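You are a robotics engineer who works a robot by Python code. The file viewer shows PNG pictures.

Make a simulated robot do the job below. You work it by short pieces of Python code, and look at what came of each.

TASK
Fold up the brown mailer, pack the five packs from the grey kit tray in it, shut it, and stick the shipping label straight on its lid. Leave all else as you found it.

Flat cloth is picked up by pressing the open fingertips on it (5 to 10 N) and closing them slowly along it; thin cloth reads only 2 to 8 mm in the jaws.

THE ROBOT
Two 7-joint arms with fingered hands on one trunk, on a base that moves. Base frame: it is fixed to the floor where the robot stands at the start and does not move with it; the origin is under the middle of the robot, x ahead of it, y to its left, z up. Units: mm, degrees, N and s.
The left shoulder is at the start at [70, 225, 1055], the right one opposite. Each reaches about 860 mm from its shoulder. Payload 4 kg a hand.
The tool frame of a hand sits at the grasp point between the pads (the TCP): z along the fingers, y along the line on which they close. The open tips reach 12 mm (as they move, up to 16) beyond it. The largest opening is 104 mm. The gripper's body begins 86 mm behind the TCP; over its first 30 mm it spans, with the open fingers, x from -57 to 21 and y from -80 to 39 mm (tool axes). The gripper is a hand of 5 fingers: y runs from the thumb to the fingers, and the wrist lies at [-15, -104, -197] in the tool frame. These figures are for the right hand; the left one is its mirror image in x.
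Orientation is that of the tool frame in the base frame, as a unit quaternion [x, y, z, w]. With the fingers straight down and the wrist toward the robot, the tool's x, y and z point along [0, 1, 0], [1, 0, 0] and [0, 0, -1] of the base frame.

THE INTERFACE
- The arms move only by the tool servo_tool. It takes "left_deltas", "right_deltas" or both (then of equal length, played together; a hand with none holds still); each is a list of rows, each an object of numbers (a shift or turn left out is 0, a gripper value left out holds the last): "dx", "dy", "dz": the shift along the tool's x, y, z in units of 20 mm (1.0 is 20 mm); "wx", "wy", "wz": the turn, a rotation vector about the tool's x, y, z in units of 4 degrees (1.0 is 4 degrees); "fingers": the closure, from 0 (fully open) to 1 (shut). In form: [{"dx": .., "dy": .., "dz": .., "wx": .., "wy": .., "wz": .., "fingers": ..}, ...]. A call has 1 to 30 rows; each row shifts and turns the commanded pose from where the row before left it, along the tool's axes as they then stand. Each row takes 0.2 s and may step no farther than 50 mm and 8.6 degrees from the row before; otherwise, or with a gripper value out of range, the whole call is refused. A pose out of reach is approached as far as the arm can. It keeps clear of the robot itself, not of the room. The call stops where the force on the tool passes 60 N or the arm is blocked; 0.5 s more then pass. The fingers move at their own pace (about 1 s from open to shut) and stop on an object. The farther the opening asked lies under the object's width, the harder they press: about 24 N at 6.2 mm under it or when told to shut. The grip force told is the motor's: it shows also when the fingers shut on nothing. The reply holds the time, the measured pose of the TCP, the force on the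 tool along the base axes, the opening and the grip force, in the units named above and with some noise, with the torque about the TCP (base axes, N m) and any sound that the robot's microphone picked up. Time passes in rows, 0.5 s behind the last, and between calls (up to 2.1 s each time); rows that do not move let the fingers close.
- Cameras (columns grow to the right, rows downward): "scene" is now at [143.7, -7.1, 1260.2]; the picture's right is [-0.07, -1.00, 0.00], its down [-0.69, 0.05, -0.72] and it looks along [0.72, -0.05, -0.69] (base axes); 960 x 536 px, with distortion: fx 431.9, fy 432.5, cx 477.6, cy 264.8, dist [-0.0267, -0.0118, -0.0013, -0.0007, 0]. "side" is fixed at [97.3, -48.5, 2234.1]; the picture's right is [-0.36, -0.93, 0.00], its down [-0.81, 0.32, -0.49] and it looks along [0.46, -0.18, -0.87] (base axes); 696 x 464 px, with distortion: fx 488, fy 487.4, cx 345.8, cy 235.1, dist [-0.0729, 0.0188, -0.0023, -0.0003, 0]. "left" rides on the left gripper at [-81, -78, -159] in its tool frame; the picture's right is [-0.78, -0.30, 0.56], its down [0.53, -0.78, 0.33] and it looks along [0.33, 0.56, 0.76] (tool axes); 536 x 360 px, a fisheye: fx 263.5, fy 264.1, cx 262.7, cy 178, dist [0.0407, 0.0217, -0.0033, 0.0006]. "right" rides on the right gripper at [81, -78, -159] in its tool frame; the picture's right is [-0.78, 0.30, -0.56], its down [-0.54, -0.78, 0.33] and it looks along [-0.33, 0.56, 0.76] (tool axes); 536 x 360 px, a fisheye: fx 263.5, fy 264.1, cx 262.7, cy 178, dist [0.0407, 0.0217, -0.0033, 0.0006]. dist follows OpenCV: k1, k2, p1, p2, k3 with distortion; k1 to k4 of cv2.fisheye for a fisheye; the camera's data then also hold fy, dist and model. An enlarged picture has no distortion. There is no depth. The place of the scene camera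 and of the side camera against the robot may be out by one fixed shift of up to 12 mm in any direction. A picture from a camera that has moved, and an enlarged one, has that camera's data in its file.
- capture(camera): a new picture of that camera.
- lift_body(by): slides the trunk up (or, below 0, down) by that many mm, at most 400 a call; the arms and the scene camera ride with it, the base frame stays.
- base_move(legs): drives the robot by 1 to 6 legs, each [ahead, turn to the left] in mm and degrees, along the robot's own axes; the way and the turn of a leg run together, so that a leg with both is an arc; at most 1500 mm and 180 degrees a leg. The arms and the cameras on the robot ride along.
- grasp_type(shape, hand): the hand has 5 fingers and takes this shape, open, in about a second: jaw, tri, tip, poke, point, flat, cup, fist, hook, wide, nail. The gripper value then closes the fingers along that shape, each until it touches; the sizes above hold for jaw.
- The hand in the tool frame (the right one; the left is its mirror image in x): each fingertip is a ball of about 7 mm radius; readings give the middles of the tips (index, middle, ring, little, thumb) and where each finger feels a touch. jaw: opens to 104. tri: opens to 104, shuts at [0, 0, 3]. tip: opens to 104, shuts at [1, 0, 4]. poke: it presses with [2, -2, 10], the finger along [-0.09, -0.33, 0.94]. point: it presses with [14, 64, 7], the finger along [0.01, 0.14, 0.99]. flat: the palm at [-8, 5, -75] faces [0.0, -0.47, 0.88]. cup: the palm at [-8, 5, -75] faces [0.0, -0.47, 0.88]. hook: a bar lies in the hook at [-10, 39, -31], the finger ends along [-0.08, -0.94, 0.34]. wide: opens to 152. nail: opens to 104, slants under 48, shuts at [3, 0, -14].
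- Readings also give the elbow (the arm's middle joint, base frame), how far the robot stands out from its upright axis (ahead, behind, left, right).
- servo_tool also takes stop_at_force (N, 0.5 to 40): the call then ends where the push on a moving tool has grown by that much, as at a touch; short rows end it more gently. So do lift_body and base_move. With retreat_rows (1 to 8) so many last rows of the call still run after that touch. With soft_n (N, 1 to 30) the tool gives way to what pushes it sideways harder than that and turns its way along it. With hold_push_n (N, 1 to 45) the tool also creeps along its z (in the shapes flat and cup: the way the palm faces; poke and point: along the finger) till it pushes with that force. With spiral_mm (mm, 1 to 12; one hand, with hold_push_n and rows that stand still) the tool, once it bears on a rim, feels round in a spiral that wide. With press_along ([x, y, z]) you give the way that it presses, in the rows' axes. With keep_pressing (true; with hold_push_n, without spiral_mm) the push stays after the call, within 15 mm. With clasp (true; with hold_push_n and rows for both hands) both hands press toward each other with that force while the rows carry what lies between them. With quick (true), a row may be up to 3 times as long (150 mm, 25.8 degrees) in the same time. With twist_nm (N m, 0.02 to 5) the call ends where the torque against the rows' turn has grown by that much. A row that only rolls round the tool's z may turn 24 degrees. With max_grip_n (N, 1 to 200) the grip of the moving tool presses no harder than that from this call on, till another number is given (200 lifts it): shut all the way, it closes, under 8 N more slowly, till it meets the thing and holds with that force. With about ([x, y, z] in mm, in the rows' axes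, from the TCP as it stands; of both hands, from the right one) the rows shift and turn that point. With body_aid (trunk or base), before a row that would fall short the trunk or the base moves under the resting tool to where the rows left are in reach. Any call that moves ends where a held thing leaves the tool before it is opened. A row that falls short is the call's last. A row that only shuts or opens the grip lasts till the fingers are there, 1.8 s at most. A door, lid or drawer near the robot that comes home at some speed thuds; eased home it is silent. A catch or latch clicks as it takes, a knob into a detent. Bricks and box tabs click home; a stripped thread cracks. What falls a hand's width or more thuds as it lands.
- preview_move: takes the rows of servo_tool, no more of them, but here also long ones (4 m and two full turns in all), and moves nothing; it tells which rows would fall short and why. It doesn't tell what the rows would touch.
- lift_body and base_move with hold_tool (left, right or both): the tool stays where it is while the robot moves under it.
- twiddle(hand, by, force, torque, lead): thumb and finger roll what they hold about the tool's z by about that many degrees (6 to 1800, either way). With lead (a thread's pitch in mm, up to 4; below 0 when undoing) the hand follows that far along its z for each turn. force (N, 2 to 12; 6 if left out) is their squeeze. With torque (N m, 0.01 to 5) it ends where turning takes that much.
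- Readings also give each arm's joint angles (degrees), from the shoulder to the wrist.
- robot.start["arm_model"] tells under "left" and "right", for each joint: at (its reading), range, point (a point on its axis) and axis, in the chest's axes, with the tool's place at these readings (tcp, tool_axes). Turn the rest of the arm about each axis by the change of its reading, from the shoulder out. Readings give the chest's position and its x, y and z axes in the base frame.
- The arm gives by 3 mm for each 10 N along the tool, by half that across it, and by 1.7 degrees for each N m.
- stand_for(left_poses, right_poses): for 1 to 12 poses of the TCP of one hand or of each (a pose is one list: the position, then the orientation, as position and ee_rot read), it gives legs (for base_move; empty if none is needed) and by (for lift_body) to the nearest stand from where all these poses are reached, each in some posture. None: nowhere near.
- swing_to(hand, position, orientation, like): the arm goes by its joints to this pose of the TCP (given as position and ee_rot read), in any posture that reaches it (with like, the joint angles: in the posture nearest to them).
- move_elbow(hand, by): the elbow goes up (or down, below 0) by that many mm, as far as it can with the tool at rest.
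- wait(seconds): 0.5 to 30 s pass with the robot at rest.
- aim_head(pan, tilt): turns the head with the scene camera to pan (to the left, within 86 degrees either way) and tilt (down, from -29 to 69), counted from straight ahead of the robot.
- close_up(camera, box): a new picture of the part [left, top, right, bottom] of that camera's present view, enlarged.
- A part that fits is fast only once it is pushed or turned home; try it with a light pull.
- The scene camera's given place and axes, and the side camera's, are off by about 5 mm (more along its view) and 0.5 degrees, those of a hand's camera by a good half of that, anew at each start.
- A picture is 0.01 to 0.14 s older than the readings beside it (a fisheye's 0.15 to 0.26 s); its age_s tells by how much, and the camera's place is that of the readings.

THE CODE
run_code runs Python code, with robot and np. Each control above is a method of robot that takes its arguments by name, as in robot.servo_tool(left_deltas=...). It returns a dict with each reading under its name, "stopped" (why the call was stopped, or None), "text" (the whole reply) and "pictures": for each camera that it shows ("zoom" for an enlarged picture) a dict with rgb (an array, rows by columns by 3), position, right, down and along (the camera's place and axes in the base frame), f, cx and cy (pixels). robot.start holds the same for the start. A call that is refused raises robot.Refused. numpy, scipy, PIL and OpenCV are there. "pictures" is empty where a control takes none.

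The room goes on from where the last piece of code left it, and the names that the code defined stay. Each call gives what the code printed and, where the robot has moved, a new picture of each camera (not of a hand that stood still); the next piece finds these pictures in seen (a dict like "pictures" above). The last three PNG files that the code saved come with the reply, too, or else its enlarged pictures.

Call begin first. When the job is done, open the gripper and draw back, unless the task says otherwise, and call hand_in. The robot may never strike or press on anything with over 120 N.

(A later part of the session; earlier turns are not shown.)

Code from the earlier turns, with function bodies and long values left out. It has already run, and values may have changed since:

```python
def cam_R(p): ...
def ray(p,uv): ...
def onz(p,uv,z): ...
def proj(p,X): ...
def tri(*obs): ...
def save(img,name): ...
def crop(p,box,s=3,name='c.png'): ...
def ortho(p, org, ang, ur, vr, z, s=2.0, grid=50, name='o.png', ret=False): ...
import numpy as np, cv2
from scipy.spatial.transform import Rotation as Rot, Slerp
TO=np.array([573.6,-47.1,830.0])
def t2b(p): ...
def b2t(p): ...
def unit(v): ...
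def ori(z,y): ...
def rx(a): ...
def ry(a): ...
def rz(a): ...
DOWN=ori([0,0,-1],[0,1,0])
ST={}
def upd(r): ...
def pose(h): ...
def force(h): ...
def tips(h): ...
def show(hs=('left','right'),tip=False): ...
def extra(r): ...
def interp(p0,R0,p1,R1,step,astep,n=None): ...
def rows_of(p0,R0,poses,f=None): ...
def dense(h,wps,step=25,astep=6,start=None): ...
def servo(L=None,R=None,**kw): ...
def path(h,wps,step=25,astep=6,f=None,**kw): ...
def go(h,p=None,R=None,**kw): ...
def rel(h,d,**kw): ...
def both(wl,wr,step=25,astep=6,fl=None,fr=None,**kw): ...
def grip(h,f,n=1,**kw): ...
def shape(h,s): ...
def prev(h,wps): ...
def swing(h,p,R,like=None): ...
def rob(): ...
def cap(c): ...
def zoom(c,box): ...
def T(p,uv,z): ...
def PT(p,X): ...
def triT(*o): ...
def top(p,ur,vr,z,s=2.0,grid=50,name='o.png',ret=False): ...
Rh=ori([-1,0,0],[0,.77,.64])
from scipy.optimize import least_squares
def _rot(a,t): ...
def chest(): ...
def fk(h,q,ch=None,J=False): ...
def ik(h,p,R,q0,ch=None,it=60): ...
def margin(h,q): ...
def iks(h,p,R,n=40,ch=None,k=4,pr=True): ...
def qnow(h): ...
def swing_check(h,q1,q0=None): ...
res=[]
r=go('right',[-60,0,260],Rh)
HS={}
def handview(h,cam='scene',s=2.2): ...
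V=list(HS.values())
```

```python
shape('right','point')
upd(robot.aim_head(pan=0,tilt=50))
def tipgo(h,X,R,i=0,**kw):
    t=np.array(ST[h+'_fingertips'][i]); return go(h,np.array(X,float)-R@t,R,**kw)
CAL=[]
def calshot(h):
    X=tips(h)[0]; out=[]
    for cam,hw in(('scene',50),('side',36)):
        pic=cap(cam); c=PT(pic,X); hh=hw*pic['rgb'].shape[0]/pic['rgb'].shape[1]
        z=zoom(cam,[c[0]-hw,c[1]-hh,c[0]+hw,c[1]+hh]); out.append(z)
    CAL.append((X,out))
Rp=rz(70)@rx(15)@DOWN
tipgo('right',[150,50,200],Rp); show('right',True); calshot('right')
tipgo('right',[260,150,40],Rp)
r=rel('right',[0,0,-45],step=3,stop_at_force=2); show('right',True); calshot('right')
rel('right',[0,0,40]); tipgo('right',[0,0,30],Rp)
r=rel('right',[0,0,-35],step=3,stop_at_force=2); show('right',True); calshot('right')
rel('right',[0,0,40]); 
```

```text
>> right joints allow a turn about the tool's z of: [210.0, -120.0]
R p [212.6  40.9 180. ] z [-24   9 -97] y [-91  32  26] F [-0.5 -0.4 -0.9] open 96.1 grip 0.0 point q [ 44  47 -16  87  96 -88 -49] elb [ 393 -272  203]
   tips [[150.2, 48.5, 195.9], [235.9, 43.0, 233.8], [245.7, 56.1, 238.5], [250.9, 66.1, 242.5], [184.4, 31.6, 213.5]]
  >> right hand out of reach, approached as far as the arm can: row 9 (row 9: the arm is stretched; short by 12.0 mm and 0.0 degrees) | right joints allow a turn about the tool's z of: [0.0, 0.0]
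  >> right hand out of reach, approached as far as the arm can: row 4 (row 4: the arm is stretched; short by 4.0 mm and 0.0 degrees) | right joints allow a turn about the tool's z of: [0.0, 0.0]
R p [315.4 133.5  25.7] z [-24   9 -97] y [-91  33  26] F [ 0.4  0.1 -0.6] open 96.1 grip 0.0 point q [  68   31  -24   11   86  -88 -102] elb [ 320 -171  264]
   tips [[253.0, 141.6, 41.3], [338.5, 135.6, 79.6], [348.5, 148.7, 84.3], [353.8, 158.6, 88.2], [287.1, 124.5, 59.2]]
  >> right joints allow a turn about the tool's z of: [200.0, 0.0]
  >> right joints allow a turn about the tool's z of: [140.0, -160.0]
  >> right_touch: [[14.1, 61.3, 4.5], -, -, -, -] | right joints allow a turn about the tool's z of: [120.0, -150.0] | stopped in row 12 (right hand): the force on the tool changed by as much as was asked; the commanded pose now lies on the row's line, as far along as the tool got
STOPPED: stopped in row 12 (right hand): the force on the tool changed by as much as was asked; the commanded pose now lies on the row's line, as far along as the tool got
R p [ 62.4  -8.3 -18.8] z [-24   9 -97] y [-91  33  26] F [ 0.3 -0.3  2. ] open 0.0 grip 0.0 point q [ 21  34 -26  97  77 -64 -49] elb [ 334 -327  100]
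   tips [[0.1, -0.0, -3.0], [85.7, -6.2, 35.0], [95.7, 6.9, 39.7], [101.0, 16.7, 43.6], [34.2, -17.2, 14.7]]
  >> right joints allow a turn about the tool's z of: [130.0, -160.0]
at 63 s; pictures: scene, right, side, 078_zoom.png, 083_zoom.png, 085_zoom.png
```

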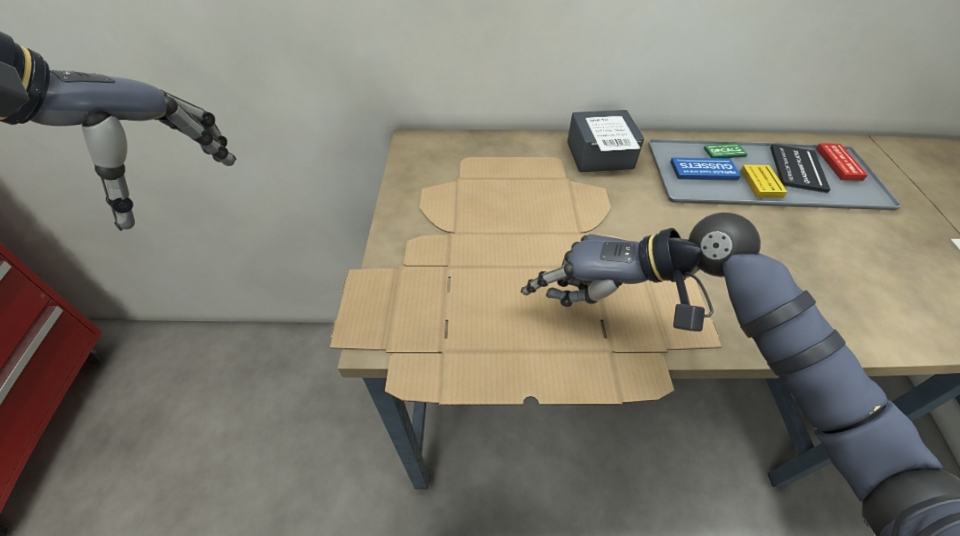

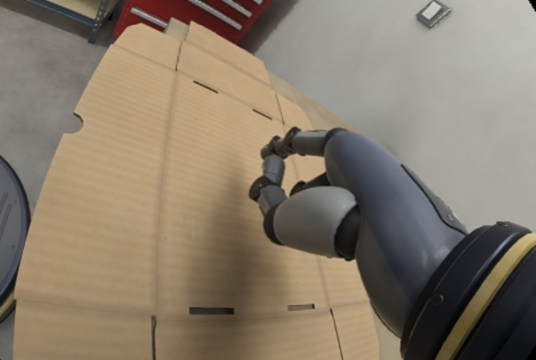

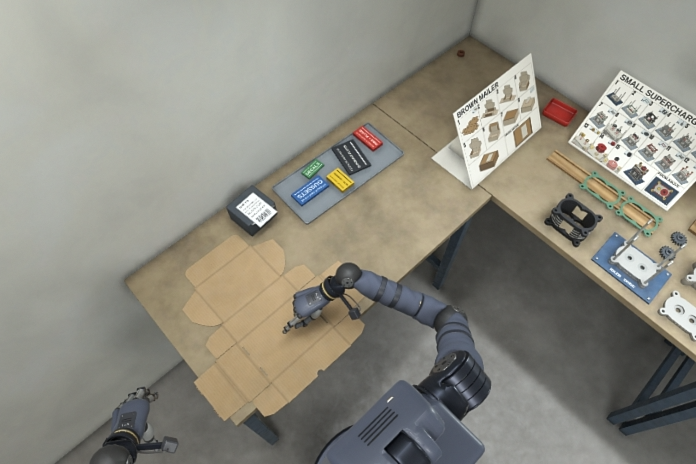

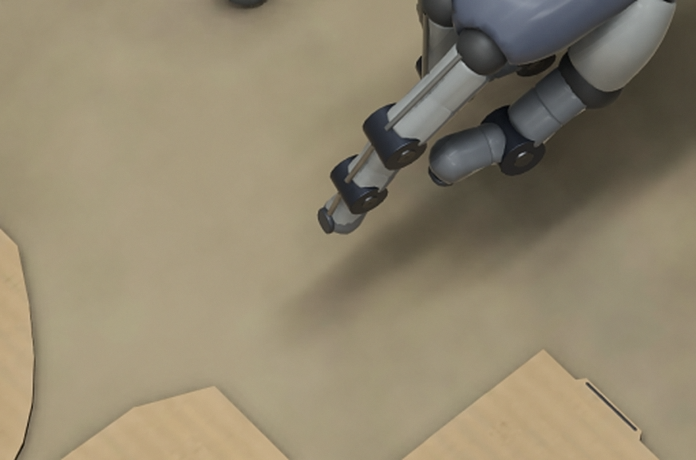

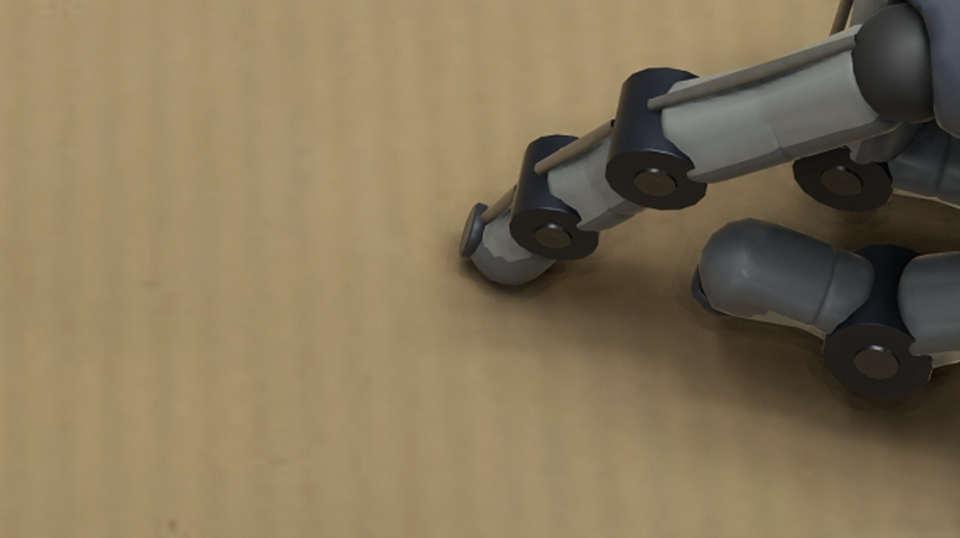

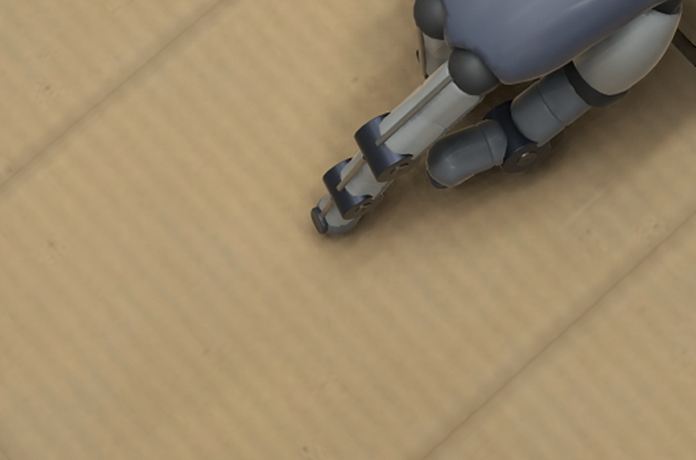

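```python
_extra=extra
def extra(r):
    known=('t:','left_position','left_ee_rot','left_wrist','left_ft','left_opening','left_finger_force','left_shape','left_fingertips','left_joint','left_elbow','right_position','right_ee_rot','right_wrist','right_ft','right_opening','right_finger_force','right_shape','right_fingertips','right_joint','right_elbow','trunk travel','robot x','stands out','chest ','head pan','left joints allow','right joints allow','stopped in')
    L=[l for l in r['text'].split('\n') if l.strip() and not l.startswith(known)]
    if L: print('  >>',' | '.join(L))
CALb=[(t2b(X),o) for X,o in CAL]; CAL=[]
def calshot(h):
    X=tips(h)[0]; out=[]
    for cam,hw in(('scene',50),('side',36)):
        pic=cap(cam); c=PT(pic,X); hh=hw*pic['rgb'].shape[0]/pic['rgb'].shape[1]
        z=zoom(cam,[c[0]-hw,c[1]-hh,c[0]+hw,c[1]+hh]); out.append(z)
    CALb.append((t2b(X),out))
rel('right',[0,0,20]); tipgo('right',[330,-50,20],rz(50)@rx(15)@DOWN)
r=rel('right',[0,0,-35],step=3,stop_at_force=2); show('right',True); calshot('right'); zt=tips('right')[0][2]
rel('right',[0,0,40]); 
tipgo('right',[-50,200,100],rz(45)@rx(25)@DOWN); calshot('right')
tipgo('right',[-50,-80,200],rz(70)@rx(25)@DOWN); calshot('right')
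tipgo('right',[200,0,150],rz(40)@rx(15)@DOWN)
shape('left','point')
tipgo('left',[-200,100,40],rz(-60)@rx(15)@DOWN); calshot('left')
tipgo('left',[-200,-100,40],rz(-70)@rx(15)@DOWN); calshot('left')
tipgo('left',[-150,50,200],rz(-60)@rx(25)@DOWN); calshot('left')
show()
def mont(ci,hw=130):
    ims=[]
    for i,(X,o) in enumerate(CALb):
        z=o[ci]; c=proj(z,X); c0=np.round(c).astype(int); im=z['rgb'][c0[1]-hw:c0[1]+hw,c0[0]-hw:c0[0]+hw].copy()
        s=390/(2*hw); im=cv2.resize(im,(390,390),interpolation=cv2.INTER_CUBIC)
        rad=7*z['f']/((X-z['position'])@z['along'])*s
        cv2.circle(im,(195,195),int(rad),(255,0,0),1); cv2.putText(im,str(i),(5,20),0,0.7,(255,0,0),2); ims.append(im)
    return np.vstack([np.hstack(ims[3*i:3*i+3]) for i in range(3)])
save(mont(0),'m0.png'); save(mont(1,65),'m1.png')
```

```text
>> right_touch: [[13.6, 62.6, 5.0], -, -, -, -]
STOPPED: stopped in row 10 (right hand): the force on the tool changed by as much as was asked; the commanded pose now lies on the row's line, as far along as the tool got
R p [384.2 -78.1 -21.1] z [-20  17 -96] y [-74  62  26] F [-0.9  0.   0.1] open 96.0 grip 0.1 point q [-11  53  16  85 104 -68 -74] elb [ 429 -463  165]
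   tips [[329.4, -50.5, -2.9], [407.1, -84.3, 32.6], [420.9, -75.3, 37.2], [429.2, -67.8, 41.1], [354.8, -77.2, 12.6]]
L p [-202.3   37.2  174.3] z [ 36  21 -91] y [79 46 42] F [ 0.3 -0.6 -0.1] open 0.1 grip 0.1 point q [ 45  50 -38 107  90 -52 -24] elb [-535 -275  210]
R p [247.7 -33.9 134.6] z [-17  19 -97] y [-63  74  25] F [-0.6  0.7  0. ] open 0.1 grip 0.1 point q [  2  58   9 117  82 -64 -20] elb [ 443 -417  184]
at 88 s; pictures: scene, right, left, side, m0.png, m1.png
```

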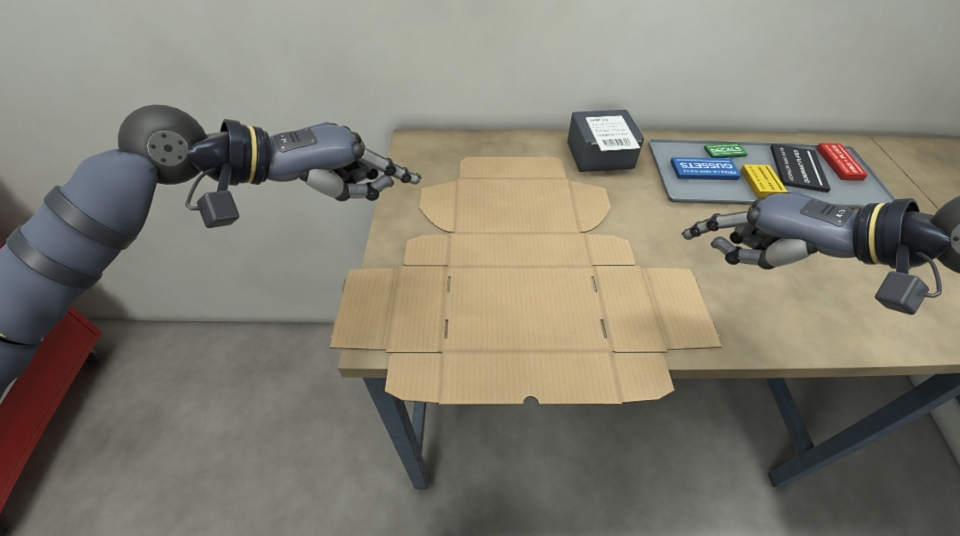

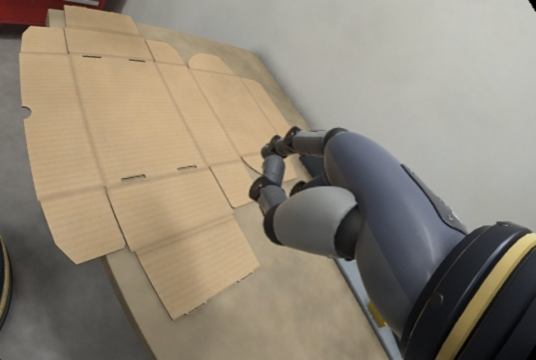

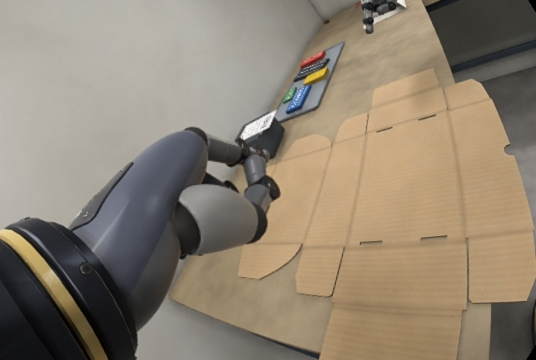

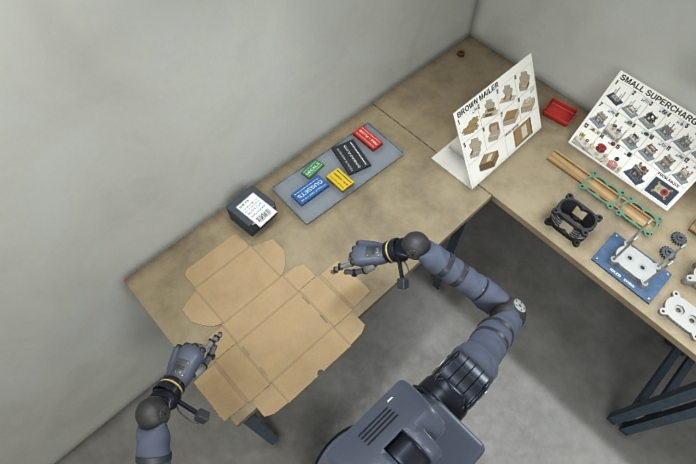

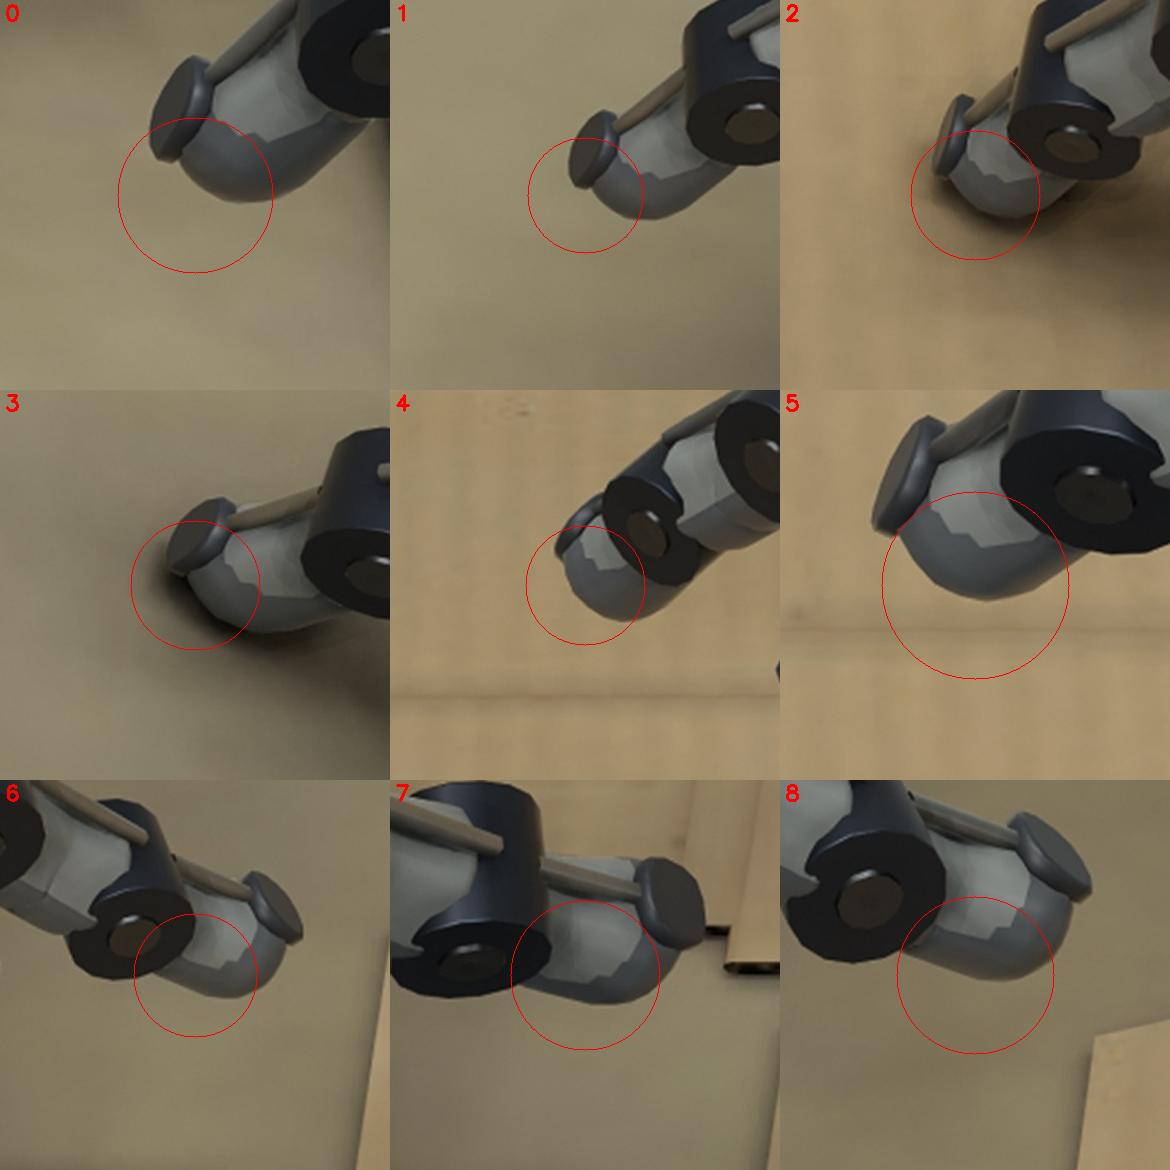

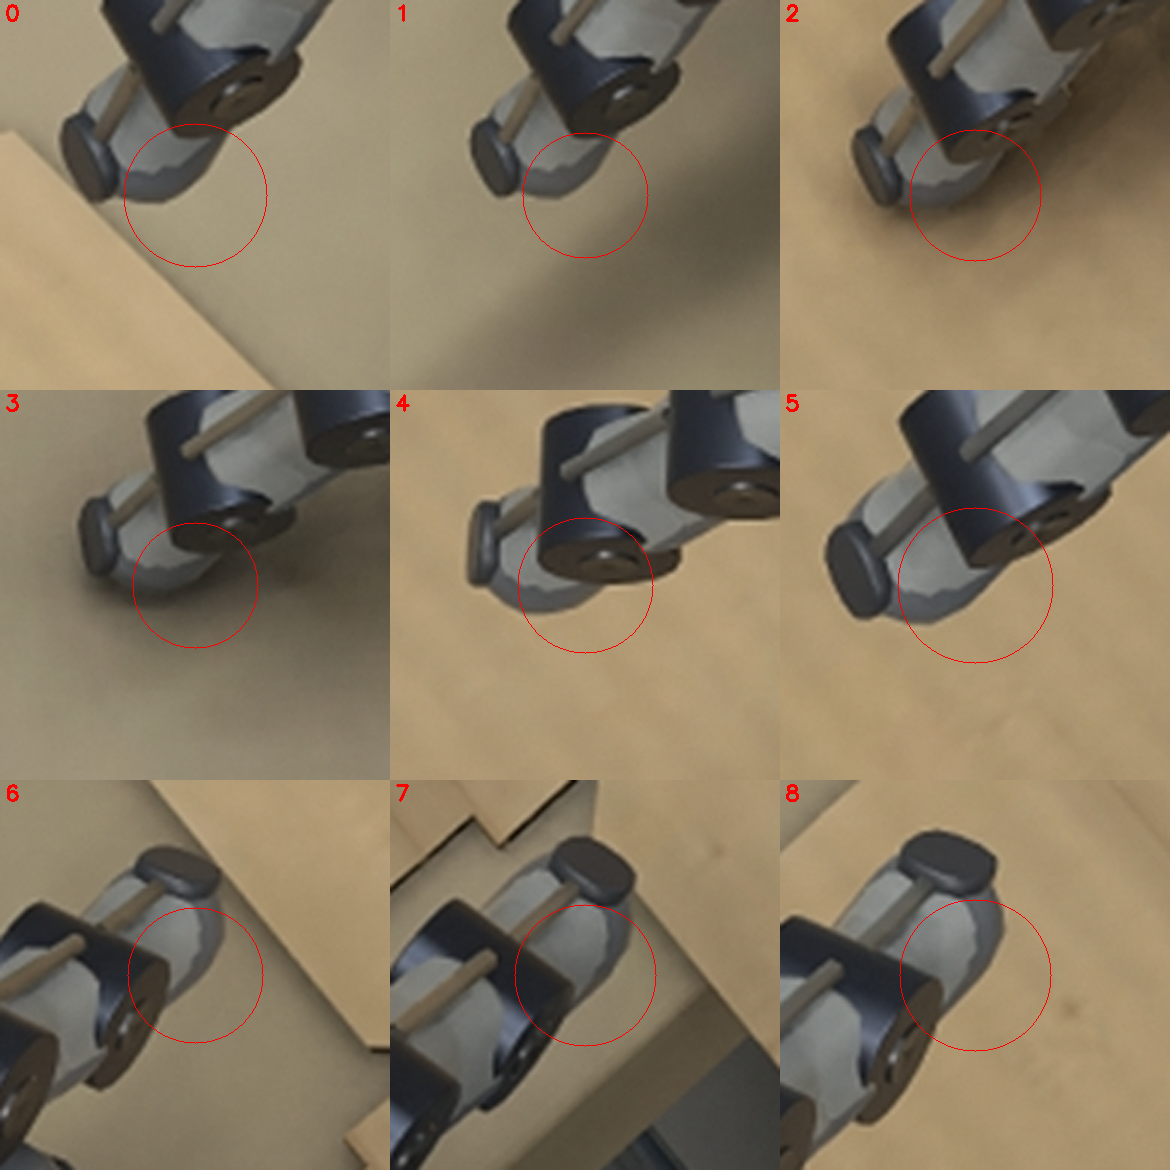

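```python
offs=[[(53,-67),(60,-35),(33,-40),(63,-20),(37,-22),(13,-73),(33,-37),(25,-42),(25,-70)],[(-52,-58),(-40,-57),(-50,-48),(-40,-45),(-45,-37),(-60,-35),(-35,-57),(-20,-57),(-45,-50)]]
def corr(p,x):
    q=dict(p); R=Rot.from_rotvec(np.radians(x[3:])).as_matrix()@cam_R(p)
    q['right'],q['down'],q['along']=R; q['position']=np.array(p['position'])+x[:3]; q['fixed']=True; return q
CX={}
for ci,(cam,s) in enumerate((('scene',1.5),('side',3.0))):
    def res(x,pri=True):
        out=[]
        for (X,o),d in zip(CALb,offs[ci]):
            z=o[ci]; uv=np.round(proj(z,X))+np.array(d)/s; mm=((X-z['position'])@z['along'])/z['f']
            out+=list((proj(corr(z,x),X)-uv)*mm/0.8)
        if pri: out+=list(x[:3]/9)+list(x[3:]/0.5)
        return np.array(out)
    x=least_squares(res,np.zeros(6)).x; CX[cam]=x; print(cam,np.round(x,2).tolist(),res(x,False)*0.8)
TO[2]=819.0
def fix(p,c): return corr(p,CX[c]) if (c in CX and not p.get('fixed')) else p
def cap(c): return fix(robot.capture(camera=c)['pictures'][c],c)
def zoom(c,box): return fix(robot.close_up(camera=c,box=[int(b) for b in box])['pictures']['zoom'],c)
tipgo('left',[-380,0,200],rz(-40)@rx(15)@DOWN); tipgo('right',[330,-50,200],rz(30)@rx(15)@DOWN)
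za=zoom('scene',[325,140,735,410]); top(za,(-320,320),(-200,420),1.5,s=1.8,name='o1.png')
zb=zoom('side',[110,215,410,435]); top(zb,(-320,320),(-200,420),1.5,s=1.8,name='o2.png')
```

```text
scene [-3.34, -4.44, -7.52, -0.38, 0.55, 0.09] [-0.6  0.6 -0.7  0.4  0.2  0.7  0.8 -0.4  0.  -1.7  0.7 -0.  -0.1  0.1 -0.4 -0.7  0.1  1. ]
side [-0.81, -7.25, 1.57, 0.3, 0.08, -0.09] [ 0.2  1.1 -0.3  0.7  0.9 -0.3 -0.1 -1.   0.3 -1.   0.8 -1.1  0.   1.  -1.7  0.2 -0.   0.3]
at 93 s; pictures: scene, right, left, side, o1.png, o2.png
```

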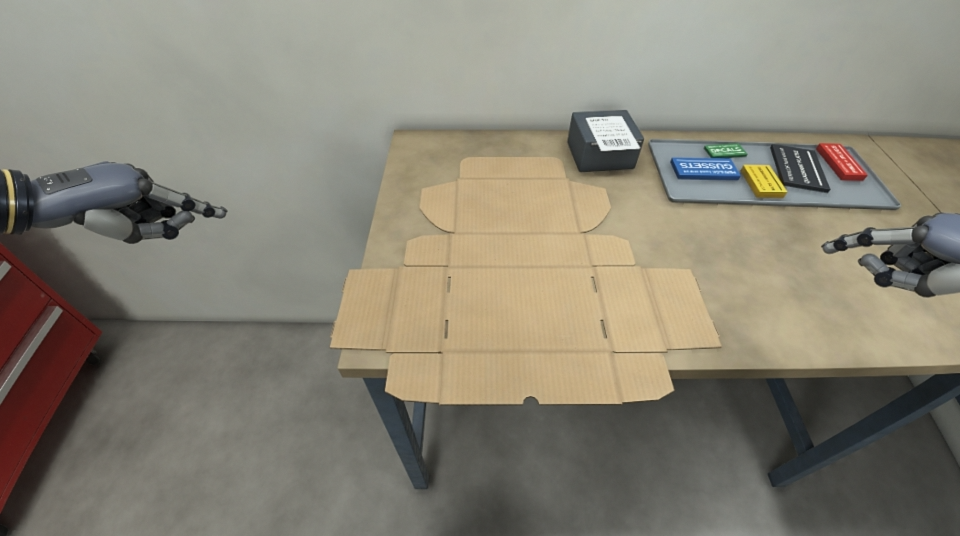

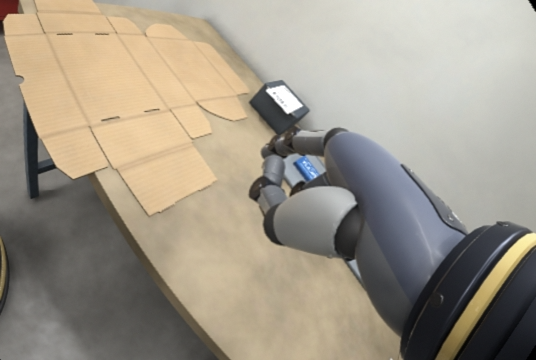

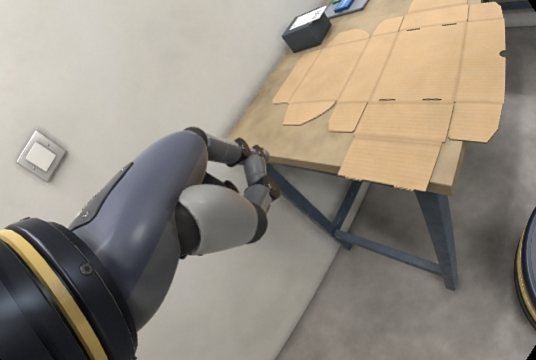

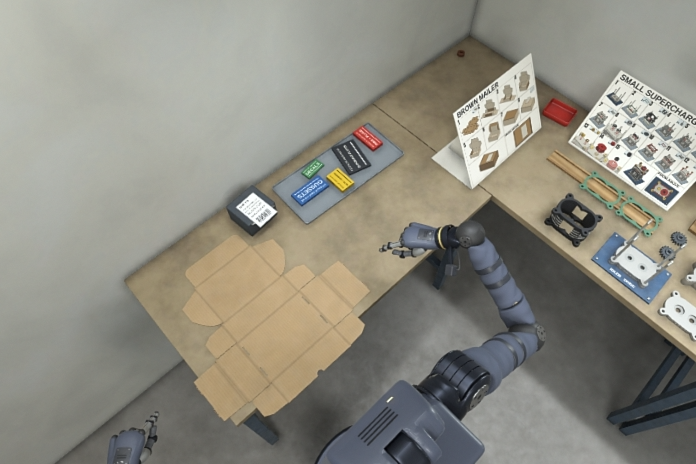

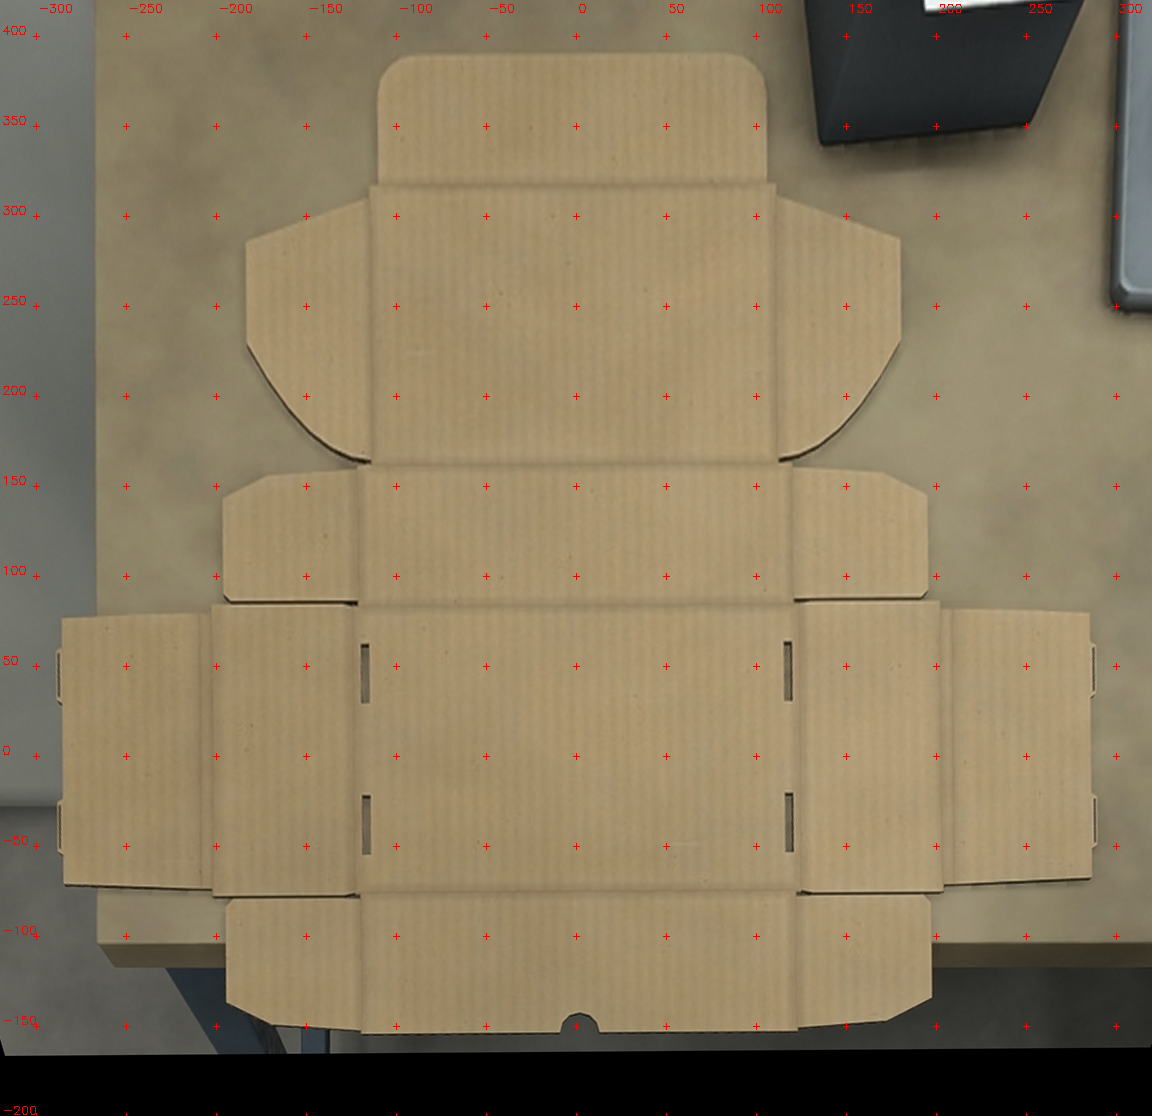

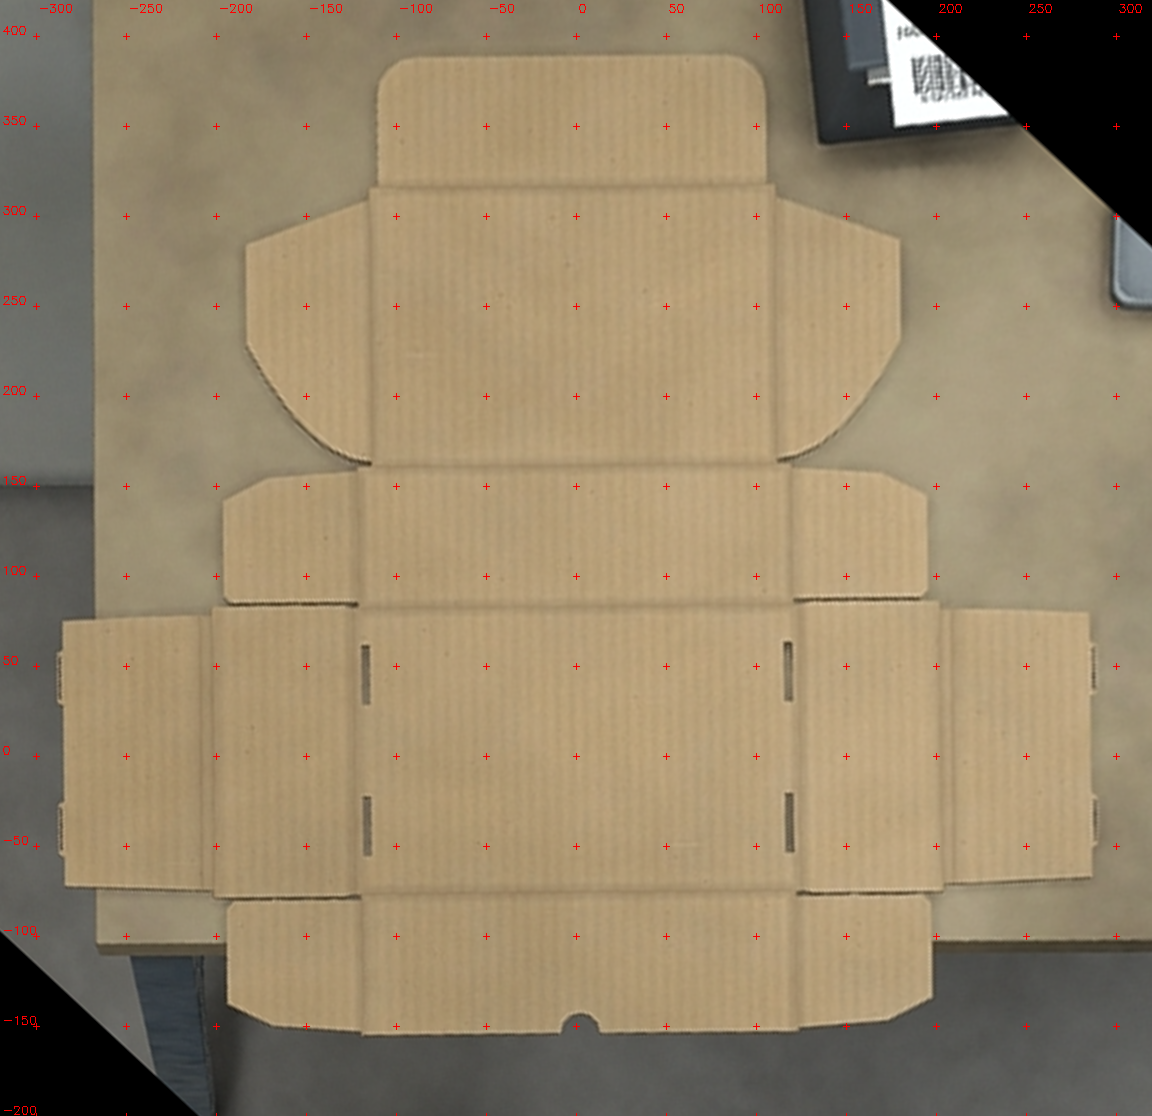

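```python
lib3=r'''
# panel: parent, hinge origin in parent frame (x along hinge, y away from hinge), turn about z, outline in own frame
def _sym(pts): return [(x,y) for x,y in pts]+[(-x,y) for x,y in pts[::-1]]
_ear=[(3.5,0),(3.5,72),(6.5,75),(61,75),(74,50),(76.5,0)]
_dust=[(2,0),(4,10),(9,20),(26,41),(66,69),(123,69),(147,0)]
def _m(pts): return [(-x,y) for x,y in pts]
PAN={'base':(None,(0,0),0,[(-123.6,-80),(123.6,-80),(123.6,80),(-123.6,80)]),
 'back':('base',(0,80),0,_sym([(121,0),(121,78.4)])),
 'front':('base',(0,-80),180,_sym([(121,0),(121,77.7)])),
 'eBL':('back',(-121,0),90,_ear),'eBR':('back',(121,0),-90,_m(_ear)),
 'eFR':('front',(-121,0),90,_ear),'eFL':('front',(121,0),-90,_m(_ear)),
 'lid':('back',(0,78.4),0,_sym([(112.5,0),(112.5,155)])),
 'dL':('lid',(-112.5,0),90,_dust),'dR':('lid',(112.5,0),-90,_m(_dust)),
 'tuck':('lid',(0,155),0,_sym([(108,0),(108,52),(102,66),(88,72)]))}
for s,sg in(('L',-1),('R',1)):
    PAN['o'+s]=('base',(sg*123.6,0),-90*sg,_sym([(81,0),(81,78.5)]))
    PAN['s'+s]=('o'+s,(0,78.5),0,_sym([(76,0),(76,6.7)]))
    PAN['i'+s]=('s'+s,(0,6.7),0,_sym([(75.5,0),(74,76.5),(57,76.5),(56,79.5),(29,79.5),(28,76.5)]))
BX=dict(u=0.7,v=4.3,yaw=0.45,**{k:0. for k in PAN if k!='base'})
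def frames(B=None,**kw):
    B=dict(B or BX); B.update(kw); F={}
    for k,(par,o,a,_) in PAN.items():
        if par is None: F[k]=(np.array([B['u'],B['v'],B.get('z',0)+1.0]),rz(B['yaw']))
        else:
            p,R=F[par]; F[k]=(p+R@np.array([o[0],o[1],0]),R@_rot((0,0,1),np.radians(a))@_rot((1,0,0),np.radians(B[k])))
    return F
def ppt(k,x,y,n=0,B=None,**kw):
    p,R=frames(B,**kw)[k]; return p+R@np.array([x,y,n],float)
def polys(B=None,**kw):
    F=frames(B,**kw); return {k:F[k][0]+np.c_[np.array(PAN[k][3],float),np.zeros(len(PAN[k][3]))]@F[k][1].T for k in PAN}
def overlay(pic,B=None,name=None,only=None,s=1,**kw):
    im=pic['rgb'].copy()
    if s!=1: im=cv2.resize(im,None,fx=s,fy=s,interpolation=cv2.INTER_CUBIC)
    for k,P in polys(B,**kw).items():
        if only and k not in only: continue
        Q=np.vstack([np.linspace(P[i],P[(i+1)%len(P)],6) for i in range(len(P))]); uv=(PT(pic,Q)+0.5)*s-0.5
        cv2.polylines(im,[np.round(uv*8).astype(np.int32)],True,(255,0,0) if k[0] not in 'ed' else (0,80,255),1,cv2.LINE_AA,3)
    if name: save(im,name)
    return im
def boxzoom(cam,B=None,pad=25,only=None):
    pic=cap(cam); uv=PT(pic,np.vstack([P for k,P in polys(B).items() if not only or k in only])); H,W=pic['rgb'].shape[:2]
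    l,t=np.maximum(uv.min(0)-pad,0); r,b=np.minimum(uv.max(0)+pad,[W,H]); return zoom(cam,[l,t,r,b])
# hand capsules (right hand)
_MCP=np.array([[8,32,-83],[-10,33,-80],[-27,25,-80],[-42,15,-78]],float)
_LEN=np.array([[45,26,17.5],[48,29,18],[45,27,17.5],[38,21,16]])
def finger(m,t,L):
    d=t-m; n=np.linalg.norm(d); e=d/n; nrm=unit(np.cross(e,[1,0,0]))
    best=None
    for b in np.radians(np.arange(0,121,3)):
        pts=np.cumsum([[L[0],0],[L[1]*np.cos(b),-L[1]*np.sin(b)],[L[2]*np.cos(1.67*b),-L[2]*np.sin(1.67*b)]],0)
        er=abs(np.linalg.norm(pts[-1])-n)
        if best is None or er<best[0]: best=(er,pts)
    pts=best[1]; a=-np.arctan2(pts[-1,1],pts[-1,0]); pts=pts@np.array([[np.cos(a),np.sin(a)],[-np.sin(a),np.cos(a)]])
    return [m,m+e*pts[0,0]+nrm*pts[0,1],m+e*pts[1,0]+nrm*pts[1,1],t]
def jawtips(f):
    y=57.5-50*f; return np.array([[6,y,3.5],[-11,y+.7,4],[-27.5,y+1.7,0.3],[-42.5,57-47*f,-18.5+7*min(1,2*f)],[0.2,-y-1.3,3]])
TIPS={'point':np.array([[14.2,67.1,-2.4],[-8.7,-7.6,-54.4],[-25.6,-10.5,-57.5],[-37.8,-10.1,-62.5],[17.9,33.9,-27.2]]),
 'poke':np.array([[1.9,1,3.3],[-9.5,-3.9,-41.7],[-24.8,-7.9,-48.9],[-37.5,-7.7,-55.7],[13.4,0.6,-36.8]]),
 'flat':np.array([[11.8,93.9,-21.6],[-9.9,97.1,-11.0],[-32.4,88.7,-15.0],[-55.8,67.0,-28.9],[43.0,56.5,-48.3]]),
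 'hook':np.array([[7.4,34.8,-16.0],[-10.0,40.8,-8.0],[-29.3,37.0,-13.6],[-47.6,25.7,-27.5],[48.4,49.8,-43.7]]),
 'wide':np.array([[6.0,81.7,-14.0],[-11.0,78.5,-11.5],[-28.9,74.9,-11.9],[-47.3,68.0,-26.9],[-0.9,-82.1,-12.6]])}
def tipsof(sh,f=0):
    if sh=='jaw': return jawtips(f)
    if sh=='tip': t=jawtips(f); t[0,0]=2; t[4,0]=2; t[1:4]=[[-9.2,-3.8,-47.8],[-24.5,-6.6,-55.3],[-35.8,-8.2,-63.0]]; return t
    if sh=='tri': t=jawtips(f); t[2:4]=[[-24.5,-6.6,-55.3],[-35.8,-8.2,-63.0]]; return t
    return TIPS[sh]
_HC={}
def hand_spheres(h,sh,f=0):
    key=(h,sh,round(f,2))
    if key in _HC: return _HC[key]
    t=tipsof(sh,f); S=[];N=[]
    def caps(a,b,r0,r1,nm,n=4):
        for s in np.linspace(0,1,n): S.append(list(np.array(a)+(np.array(b)-np.array(a))*s)+[r0+(r1-r0)*s]); N.append(nm)
    for i,nm in enumerate(('index','middle','ring','little')):
        P=finger(_MCP[i],t[i],_LEN[i]); caps(P[0],P[1],9,8.5,nm+'1',6); caps(P[1],P[2],8.5,7.5,nm+'2'); caps(P[2],P[3],7.5,7,nm+'3',3); N[-1]=nm+'tip'
    cm=np.array([12,-25,-100.])
    if sh in('jaw','tip','tri'): mc=np.array([8,-42+9*f-4*np.sin(np.pi*f),-52]); ip=np.array([4,np.interp(f,[0,.5,1],[-53,-42,-18]),-20])
    elif sh=='point': mc=np.array([20,-8,-60.]); ip=np.array([22,20,-38.])
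    elif sh=='poke': mc=np.array([10,-42,-52.]); ip=np.array([14,-17,-29.])
    elif sh=='wide': mc=np.array([8,-46,-54.]); ip=np.array([4,-66,-30.])
    else: mc=np.array([35,8,-76.]); ip=(mc+t[4])/2+[5,0,0]
    caps(cm,mc,15,11,'thumb1',5); caps(mc,ip,10,9,'thumb2'); caps(ip,t[4],9,7,'thumb3'); N[-1]='thumbtip'
    for i in range(4): caps(_MCP[i]+[0,-8,-5],[6-14*i,-50,-115],13,17,'palm',7)
    for a in np.arange(0,360,30):
        c=np.array([-15,-68,-143.])+24*(np.cos(np.radians(a))*np.array([1,0,0])+np.sin(np.radians(a))*np.array([0,.8,-.6])); S.append(list(c)+[18]); N.append('cuff')
    S.append([-15,-104,-197,44]); N.append('wrist'); S.append([88,-88,-176,30]); N.append('camera'); caps([20,-80,-160],[80,-88,-176],10,10,'camarm')
    S=np.array(S,float)
    if h=='left': S[:,0]*=-1
    _HC[key]=(S,np.array(N)); return _HC[key]
def tipv(h,sh,f=0,i=0):
    t=tipsof(sh,f)[i].copy()
    if h=='left': t[0]*=-1
    return t
def _pdist(P2,poly):
    poly=np.array(poly,float); a=poly; b=np.roll(poly,-1,0); d=b-a
    t=np.clip(((P2[:,None]-a)*d).sum(2)/(d*d).sum(1),0,1); ds=np.linalg.norm(P2[:,None]-a-t[...,None]*d,axis=2).min(1)
    y=P2[:,1:2]; x=P2[:,0:1]; cr=((a[:,1]>y)!=(b[:,1]>y))&(x<d[:,0]*(y-a[:,1])/np.where(d[:,1]==0,1e-9,d[:,1])+a[:,0])
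    return np.where(cr.sum(1)%2==1,0,ds)
def wsph(h,sh,f,p,R):
    S,N=hand_spheres(h,sh,f); return p+S[:,:3]@R.T,S[:,3],N
def clear(h,sh,f,p,R,B=None,lim=6,other=None,**kw):
    C,r,N=wsph(h,sh,f,np.array(p,float),R); out={}
    for k,(o,Q) in frames(B,**kw).items():
        L=(C-o)@Q; d=np.hypot(_pdist(L[:,:2],PAN[k][3]),L[:,2])-r-1; i=d.argmin()
        if d[i]<lim: out[k]=(N[i],round(float(d[i]),1))
    q=np.maximum(np.c_[-266-C[:,0],-103-C[:,1],np.maximum(C[:,2],-30-C[:,2])],0); d=np.linalg.norm(q,axis=1)-r; i=d.argmin()
    if d[i]<lim: out['table']=(N[i],round(float(d[i]),1))
    if other is not None:
        C2,r2,N2=wsph(*other); D=np.linalg.norm(C[:,None]-C2[None],axis=2)-r[:,None]-r2[None]; i,j=np.unravel_index(D.argmin(),D.shape)
        if D[i,j]<40: out['other']=(N[i]+'/'+N2[j],round(float(D[i,j]),1))
    return {k:(str(a),b) for k,(a,b) in out.items()}
def tp(h,sh,X,R,f=0,i=0): return np.array(X,float)-R@tipv(h,sh,f,i)
def chain(h,poses,q0=None,ch=None):
    q=qnow(h) if q0 is None else np.array(q0,float); out=[]
    for p,R in poses:
        q,e,pts=ik(h,p,R,q,ch); out.append((e,margin(h,q),q,pts[3],pts[5]))
    return out
'''
open('lib3.py','w').write(lib3); exec(lib3)
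overlay(za,name='ov.png')
zc=zoom('scene',[325,255,465,410])
```

```text
at 93 s; pictures: ov.png
```

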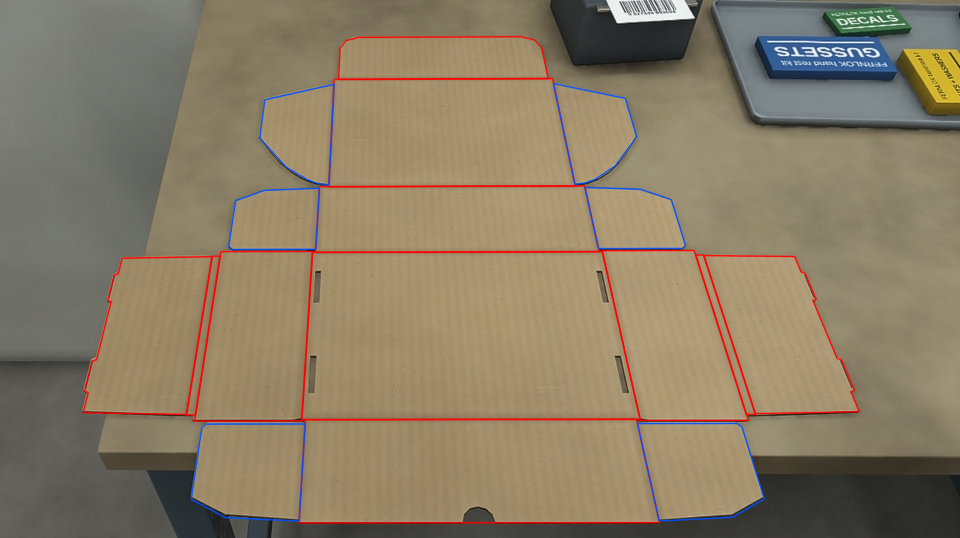

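```python
sc=cap('scene')
print('foot',T(sc,(421,487),-819),'foot R',T(sc,(775,484),-819))
sd=cap('side'); print('chassis edge', T(sd,(312,462),-819+300), T(sd,(345,427),-819+300))
print(ST['stands out'],ST['trunk travel left (down, up)'])
def chest_at(u,v,hd,z): return np.array([u,v,z],float), rz(hd+90)
B1=dict(BX,u=-168,v=-30,yaw=0)
def backpose(th,B,roll0=0,yaw=0):
    X=ppt('back',-121+12,62,-8,B,back=th)
    roll=np.interp(th,[0,60,130],[-10,10,65])
    R=rz(np.interp(th,[0,60,130],[0,-5,-15]))@rx(roll)@rz(-90)@rx(np.interp(th,[0,60,130],[76,66,60]))@DOWN
    return tp('left','point',X,R),R
ths=np.arange(0,131,10)
ch=chest_at(-370,-400,-30,300)
o=iks('left',*backpose(60,B1),ch=ch)
PS=[backpose(t,B1) for t in ths]
q0=ik('left',*PS[0],o[0][1],ch)[0]
for t,(p,R),c in zip(ths,PS,chain('left',PS,q0,ch)):
    print(t,p,clear('left','point',0,p,R,B1,back=t),'e%.0f m%.0f'%c[:2],np.round(c[2]),np.round(c[3]),np.round(c[4]))
```

```text
foot [-239.8  -68.3 -819. ] foot R [ 808.7  -64.7 -819. ]
chassis edge [-175.9 -268.6 -519. ] [  -3.5 -260.3 -519. ]
[525.0, 270.0, 619.0, 581.0] [-681.0, 259.0]
  margin 57 [ 17  57 -46  86   2  58  40] elbow [-727  -33  118] wrist [-520  152  -21]
  margin 57 [ 14  55 -41  86  -3  58  43] elbow [-726  -42  109] wrist [-520  152  -21]
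  margin 57 [ 13  54 -40  86  -4  58  43] elbow [-725  -44  106] wrist [-520  152  -21]
  margin 56 [  7  49 -28  86 -15  59  52] elbow [-717  -67   80] wrist [-520  152  -21]
0 [-290.9  114.6  -74.2] {'back': ('index3', -0.1), 'eBL': ('index2', -0.2), 'table': ('indextip', 4.0)} e0 m47 [ 14.  43. -48.  68.  11.  68.  44.] [-680.  -58.   59.] [-508.  120. -129.]
10 [-292.7  119.2  -62.6] {'back': ('index3', -0.3), 'eBL': ('index2', -0.5), 'table': ('indextip', 4.7)} e0 m48 [ 15.  45. -48.  70.   9.  67.  44.] [-686.  -50.   68.] [-511.  132. -111.]
20 [-294.4  121.9  -50.8] {'back': ('index3', -0.4), 'eBL': ('index2', -0.7)} e0 m50 [ 16.  48. -48.  73.   8.  65.  43.] [-694.  -44.   79.] [-513.  141.  -93.]
30 [-295.9  122.7  -39.2] {'back': ('index3', -0.4), 'eBL': ('index2', -0.8)} e0 m51 [ 16.  50. -48.  76.   6.  64.  42.] [-702.  -40.   89.] [-516.  147.  -74.]
40 [-297.4  121.7  -28. ] {'back': ('index3', -0.4), 'eBL': ('index2', -0.7)} e0 m53 [ 17.  52. -47.  79.   5.  62.  42.] [-711.  -36.   99.] [-517.  151.  -55.]
50 [-298.7  119.   -17.6] {'back': ('index3', -0.3), 'eBL': ('index2', -0.5)} e0 m55 [ 17.  55. -47.  82.   3.  60.  41.] [-719.  -34.  110.] [-519.  153.  -37.]
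60 [-299.8  114.8   -8.2] {'back': ('index3', -0.1), 'eBL': ('index2', -0.2)} e0 m57 [ 17.  57. -47.  86.   2.  58.  39.] [-727.  -32.  120.] [-520.  152.  -21.]
70 [-299.2  113.9    2. ] {'back': ('indextip', 0.0), 'eBL': ('index2', 0.3)} e0 m57 [ 18.  58. -46.  87.  -1.  58.  35.] [-730.  -29.  126.] [-519.  157.   -5.]
80 [-298.3  111.4   11.4] {'back': ('indextip', 0.0), 'eBL': ('index2', 0.8)} e0 m55 [ 19.  59. -46.  89.  -4.  58.  31.] [-733.  -28.  132.] [-517.  159.   10.]
90 [-297.1  107.5   20. ] {'back': ('indextip', 0.0), 'eBL': ('index2', 1.2)} e0 m52 [ 19.  60. -45.  92.  -7.  58.  26.] [-737.  -27.  137.] [-515.  159.   24.]
100 [-295.8  102.4   27.4] {'back': ('indextip', -0.0), 'eBL': ('index3', 1.4)} e0 m50 [ 18.  61. -44.  94.  -9.  58.  21.] [-740.  -27.  142.] [-513.  156.   36.]
110 [-294.5   96.2   33.5] {'back': ('indextip', 0.0), 'eBL': ('index3', 1.6)} e0 m48 [ 18.  62. -43.  96. -12.  57.  16.] [-744.  -28.  145.] [-511.  152.   46.]
120 [-293.1   89.4   38.2] {'back': ('indextip', -0.0), 'eBL': ('index3', 1.6)} e0 m45 [ 17.  63. -41.  99. -14.  56.  10.] [-747.  -30.  147.] [-509.  146.   53.]
130 [-291.9   82.1   41.4] {'back': ('indextip', -0.0), 'eBL': ('index3', 1.6)} e0 m43 [ 16.  63. -40. 101. -17.  56.   4.] [-750.  -33.  149.] [-508.  139.   59.]
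at 93 s; pictures: none, as the robot has not moved
```

```python
shape('right','jaw')
go('left',[-520,-50,220],rz(-20)@rx(15)@DOWN)
Rd=rz(55)@DOWN
go('right',[15,0,120],Rd); go('right',[15,0,22],Rd)
rel('right',[0,0,-14],step=3,stop_at_force=2); show('right',True)
servo(R=[{}]*5,hold_push_n=6); show('right')
p,R=pose('right')
rows=rows_of(p,R,interp(p,R,p+[-60,-7,0],R,8,5))
servo(R=rows,hold_push_n=6); show('right')
overlay(cap('scene'),name='ov.png',u=BX['u']-60,v=BX['v']-7)
```

```text
>> right_touch: [-, [-7.0, 61.8, 12.5], -, -, -]
STOPPED: stopped in row 4 (right hand): the force on the tool changed by as much as was asked; the commanded pose now lies on the row's line, as far along as the tool got
R p [14.4  1.1 14.8] z [   0    1 -100] y [-82  58   0] F [-0.1  0.2  0.4] open 95.8 grip 0.0 jaw q [ 35  31 -44 104  52 -70  -8] elb [ 315 -268  139]
   tips [[-37.1, 30.8, 12.9], [-27.0, 43.7, 11.5], [-19.5, 57.7, 15.5], [-7.1, 67.9, 33.7], [62.5, -32.1, 13.6]]
  >> left_mean force: [0.23, 0.01, -0.2] | right_mean force: [-0.44, -0.69, 4.12] | right_touch: [-, [-8.9, 62.9, 11.0], -, -, -]
R p [13.9  0.2 14.1] z [  -1    1 -100] y [-82  58   1] F [ 0.9 -1.3  5.7] open 95.2 grip 0.1 jaw q [ 34  31 -44 104  52 -69  -9] elb [ 319 -268  135]
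  >> right_touch: [-, [-8.5, 61.7, 12.6], -, -, -]
R p [-43.3  -4.9  14.4] z [  -1    1 -100] y [-81  58   2] F [2.5 0.5 6.5] open 95.6 grip 0.0 jaw q [ 36  24 -47 102  45 -70  -3] elb [ 279 -250  126]
at 106 s; pictures: scene, right, left, side, ov.png
```

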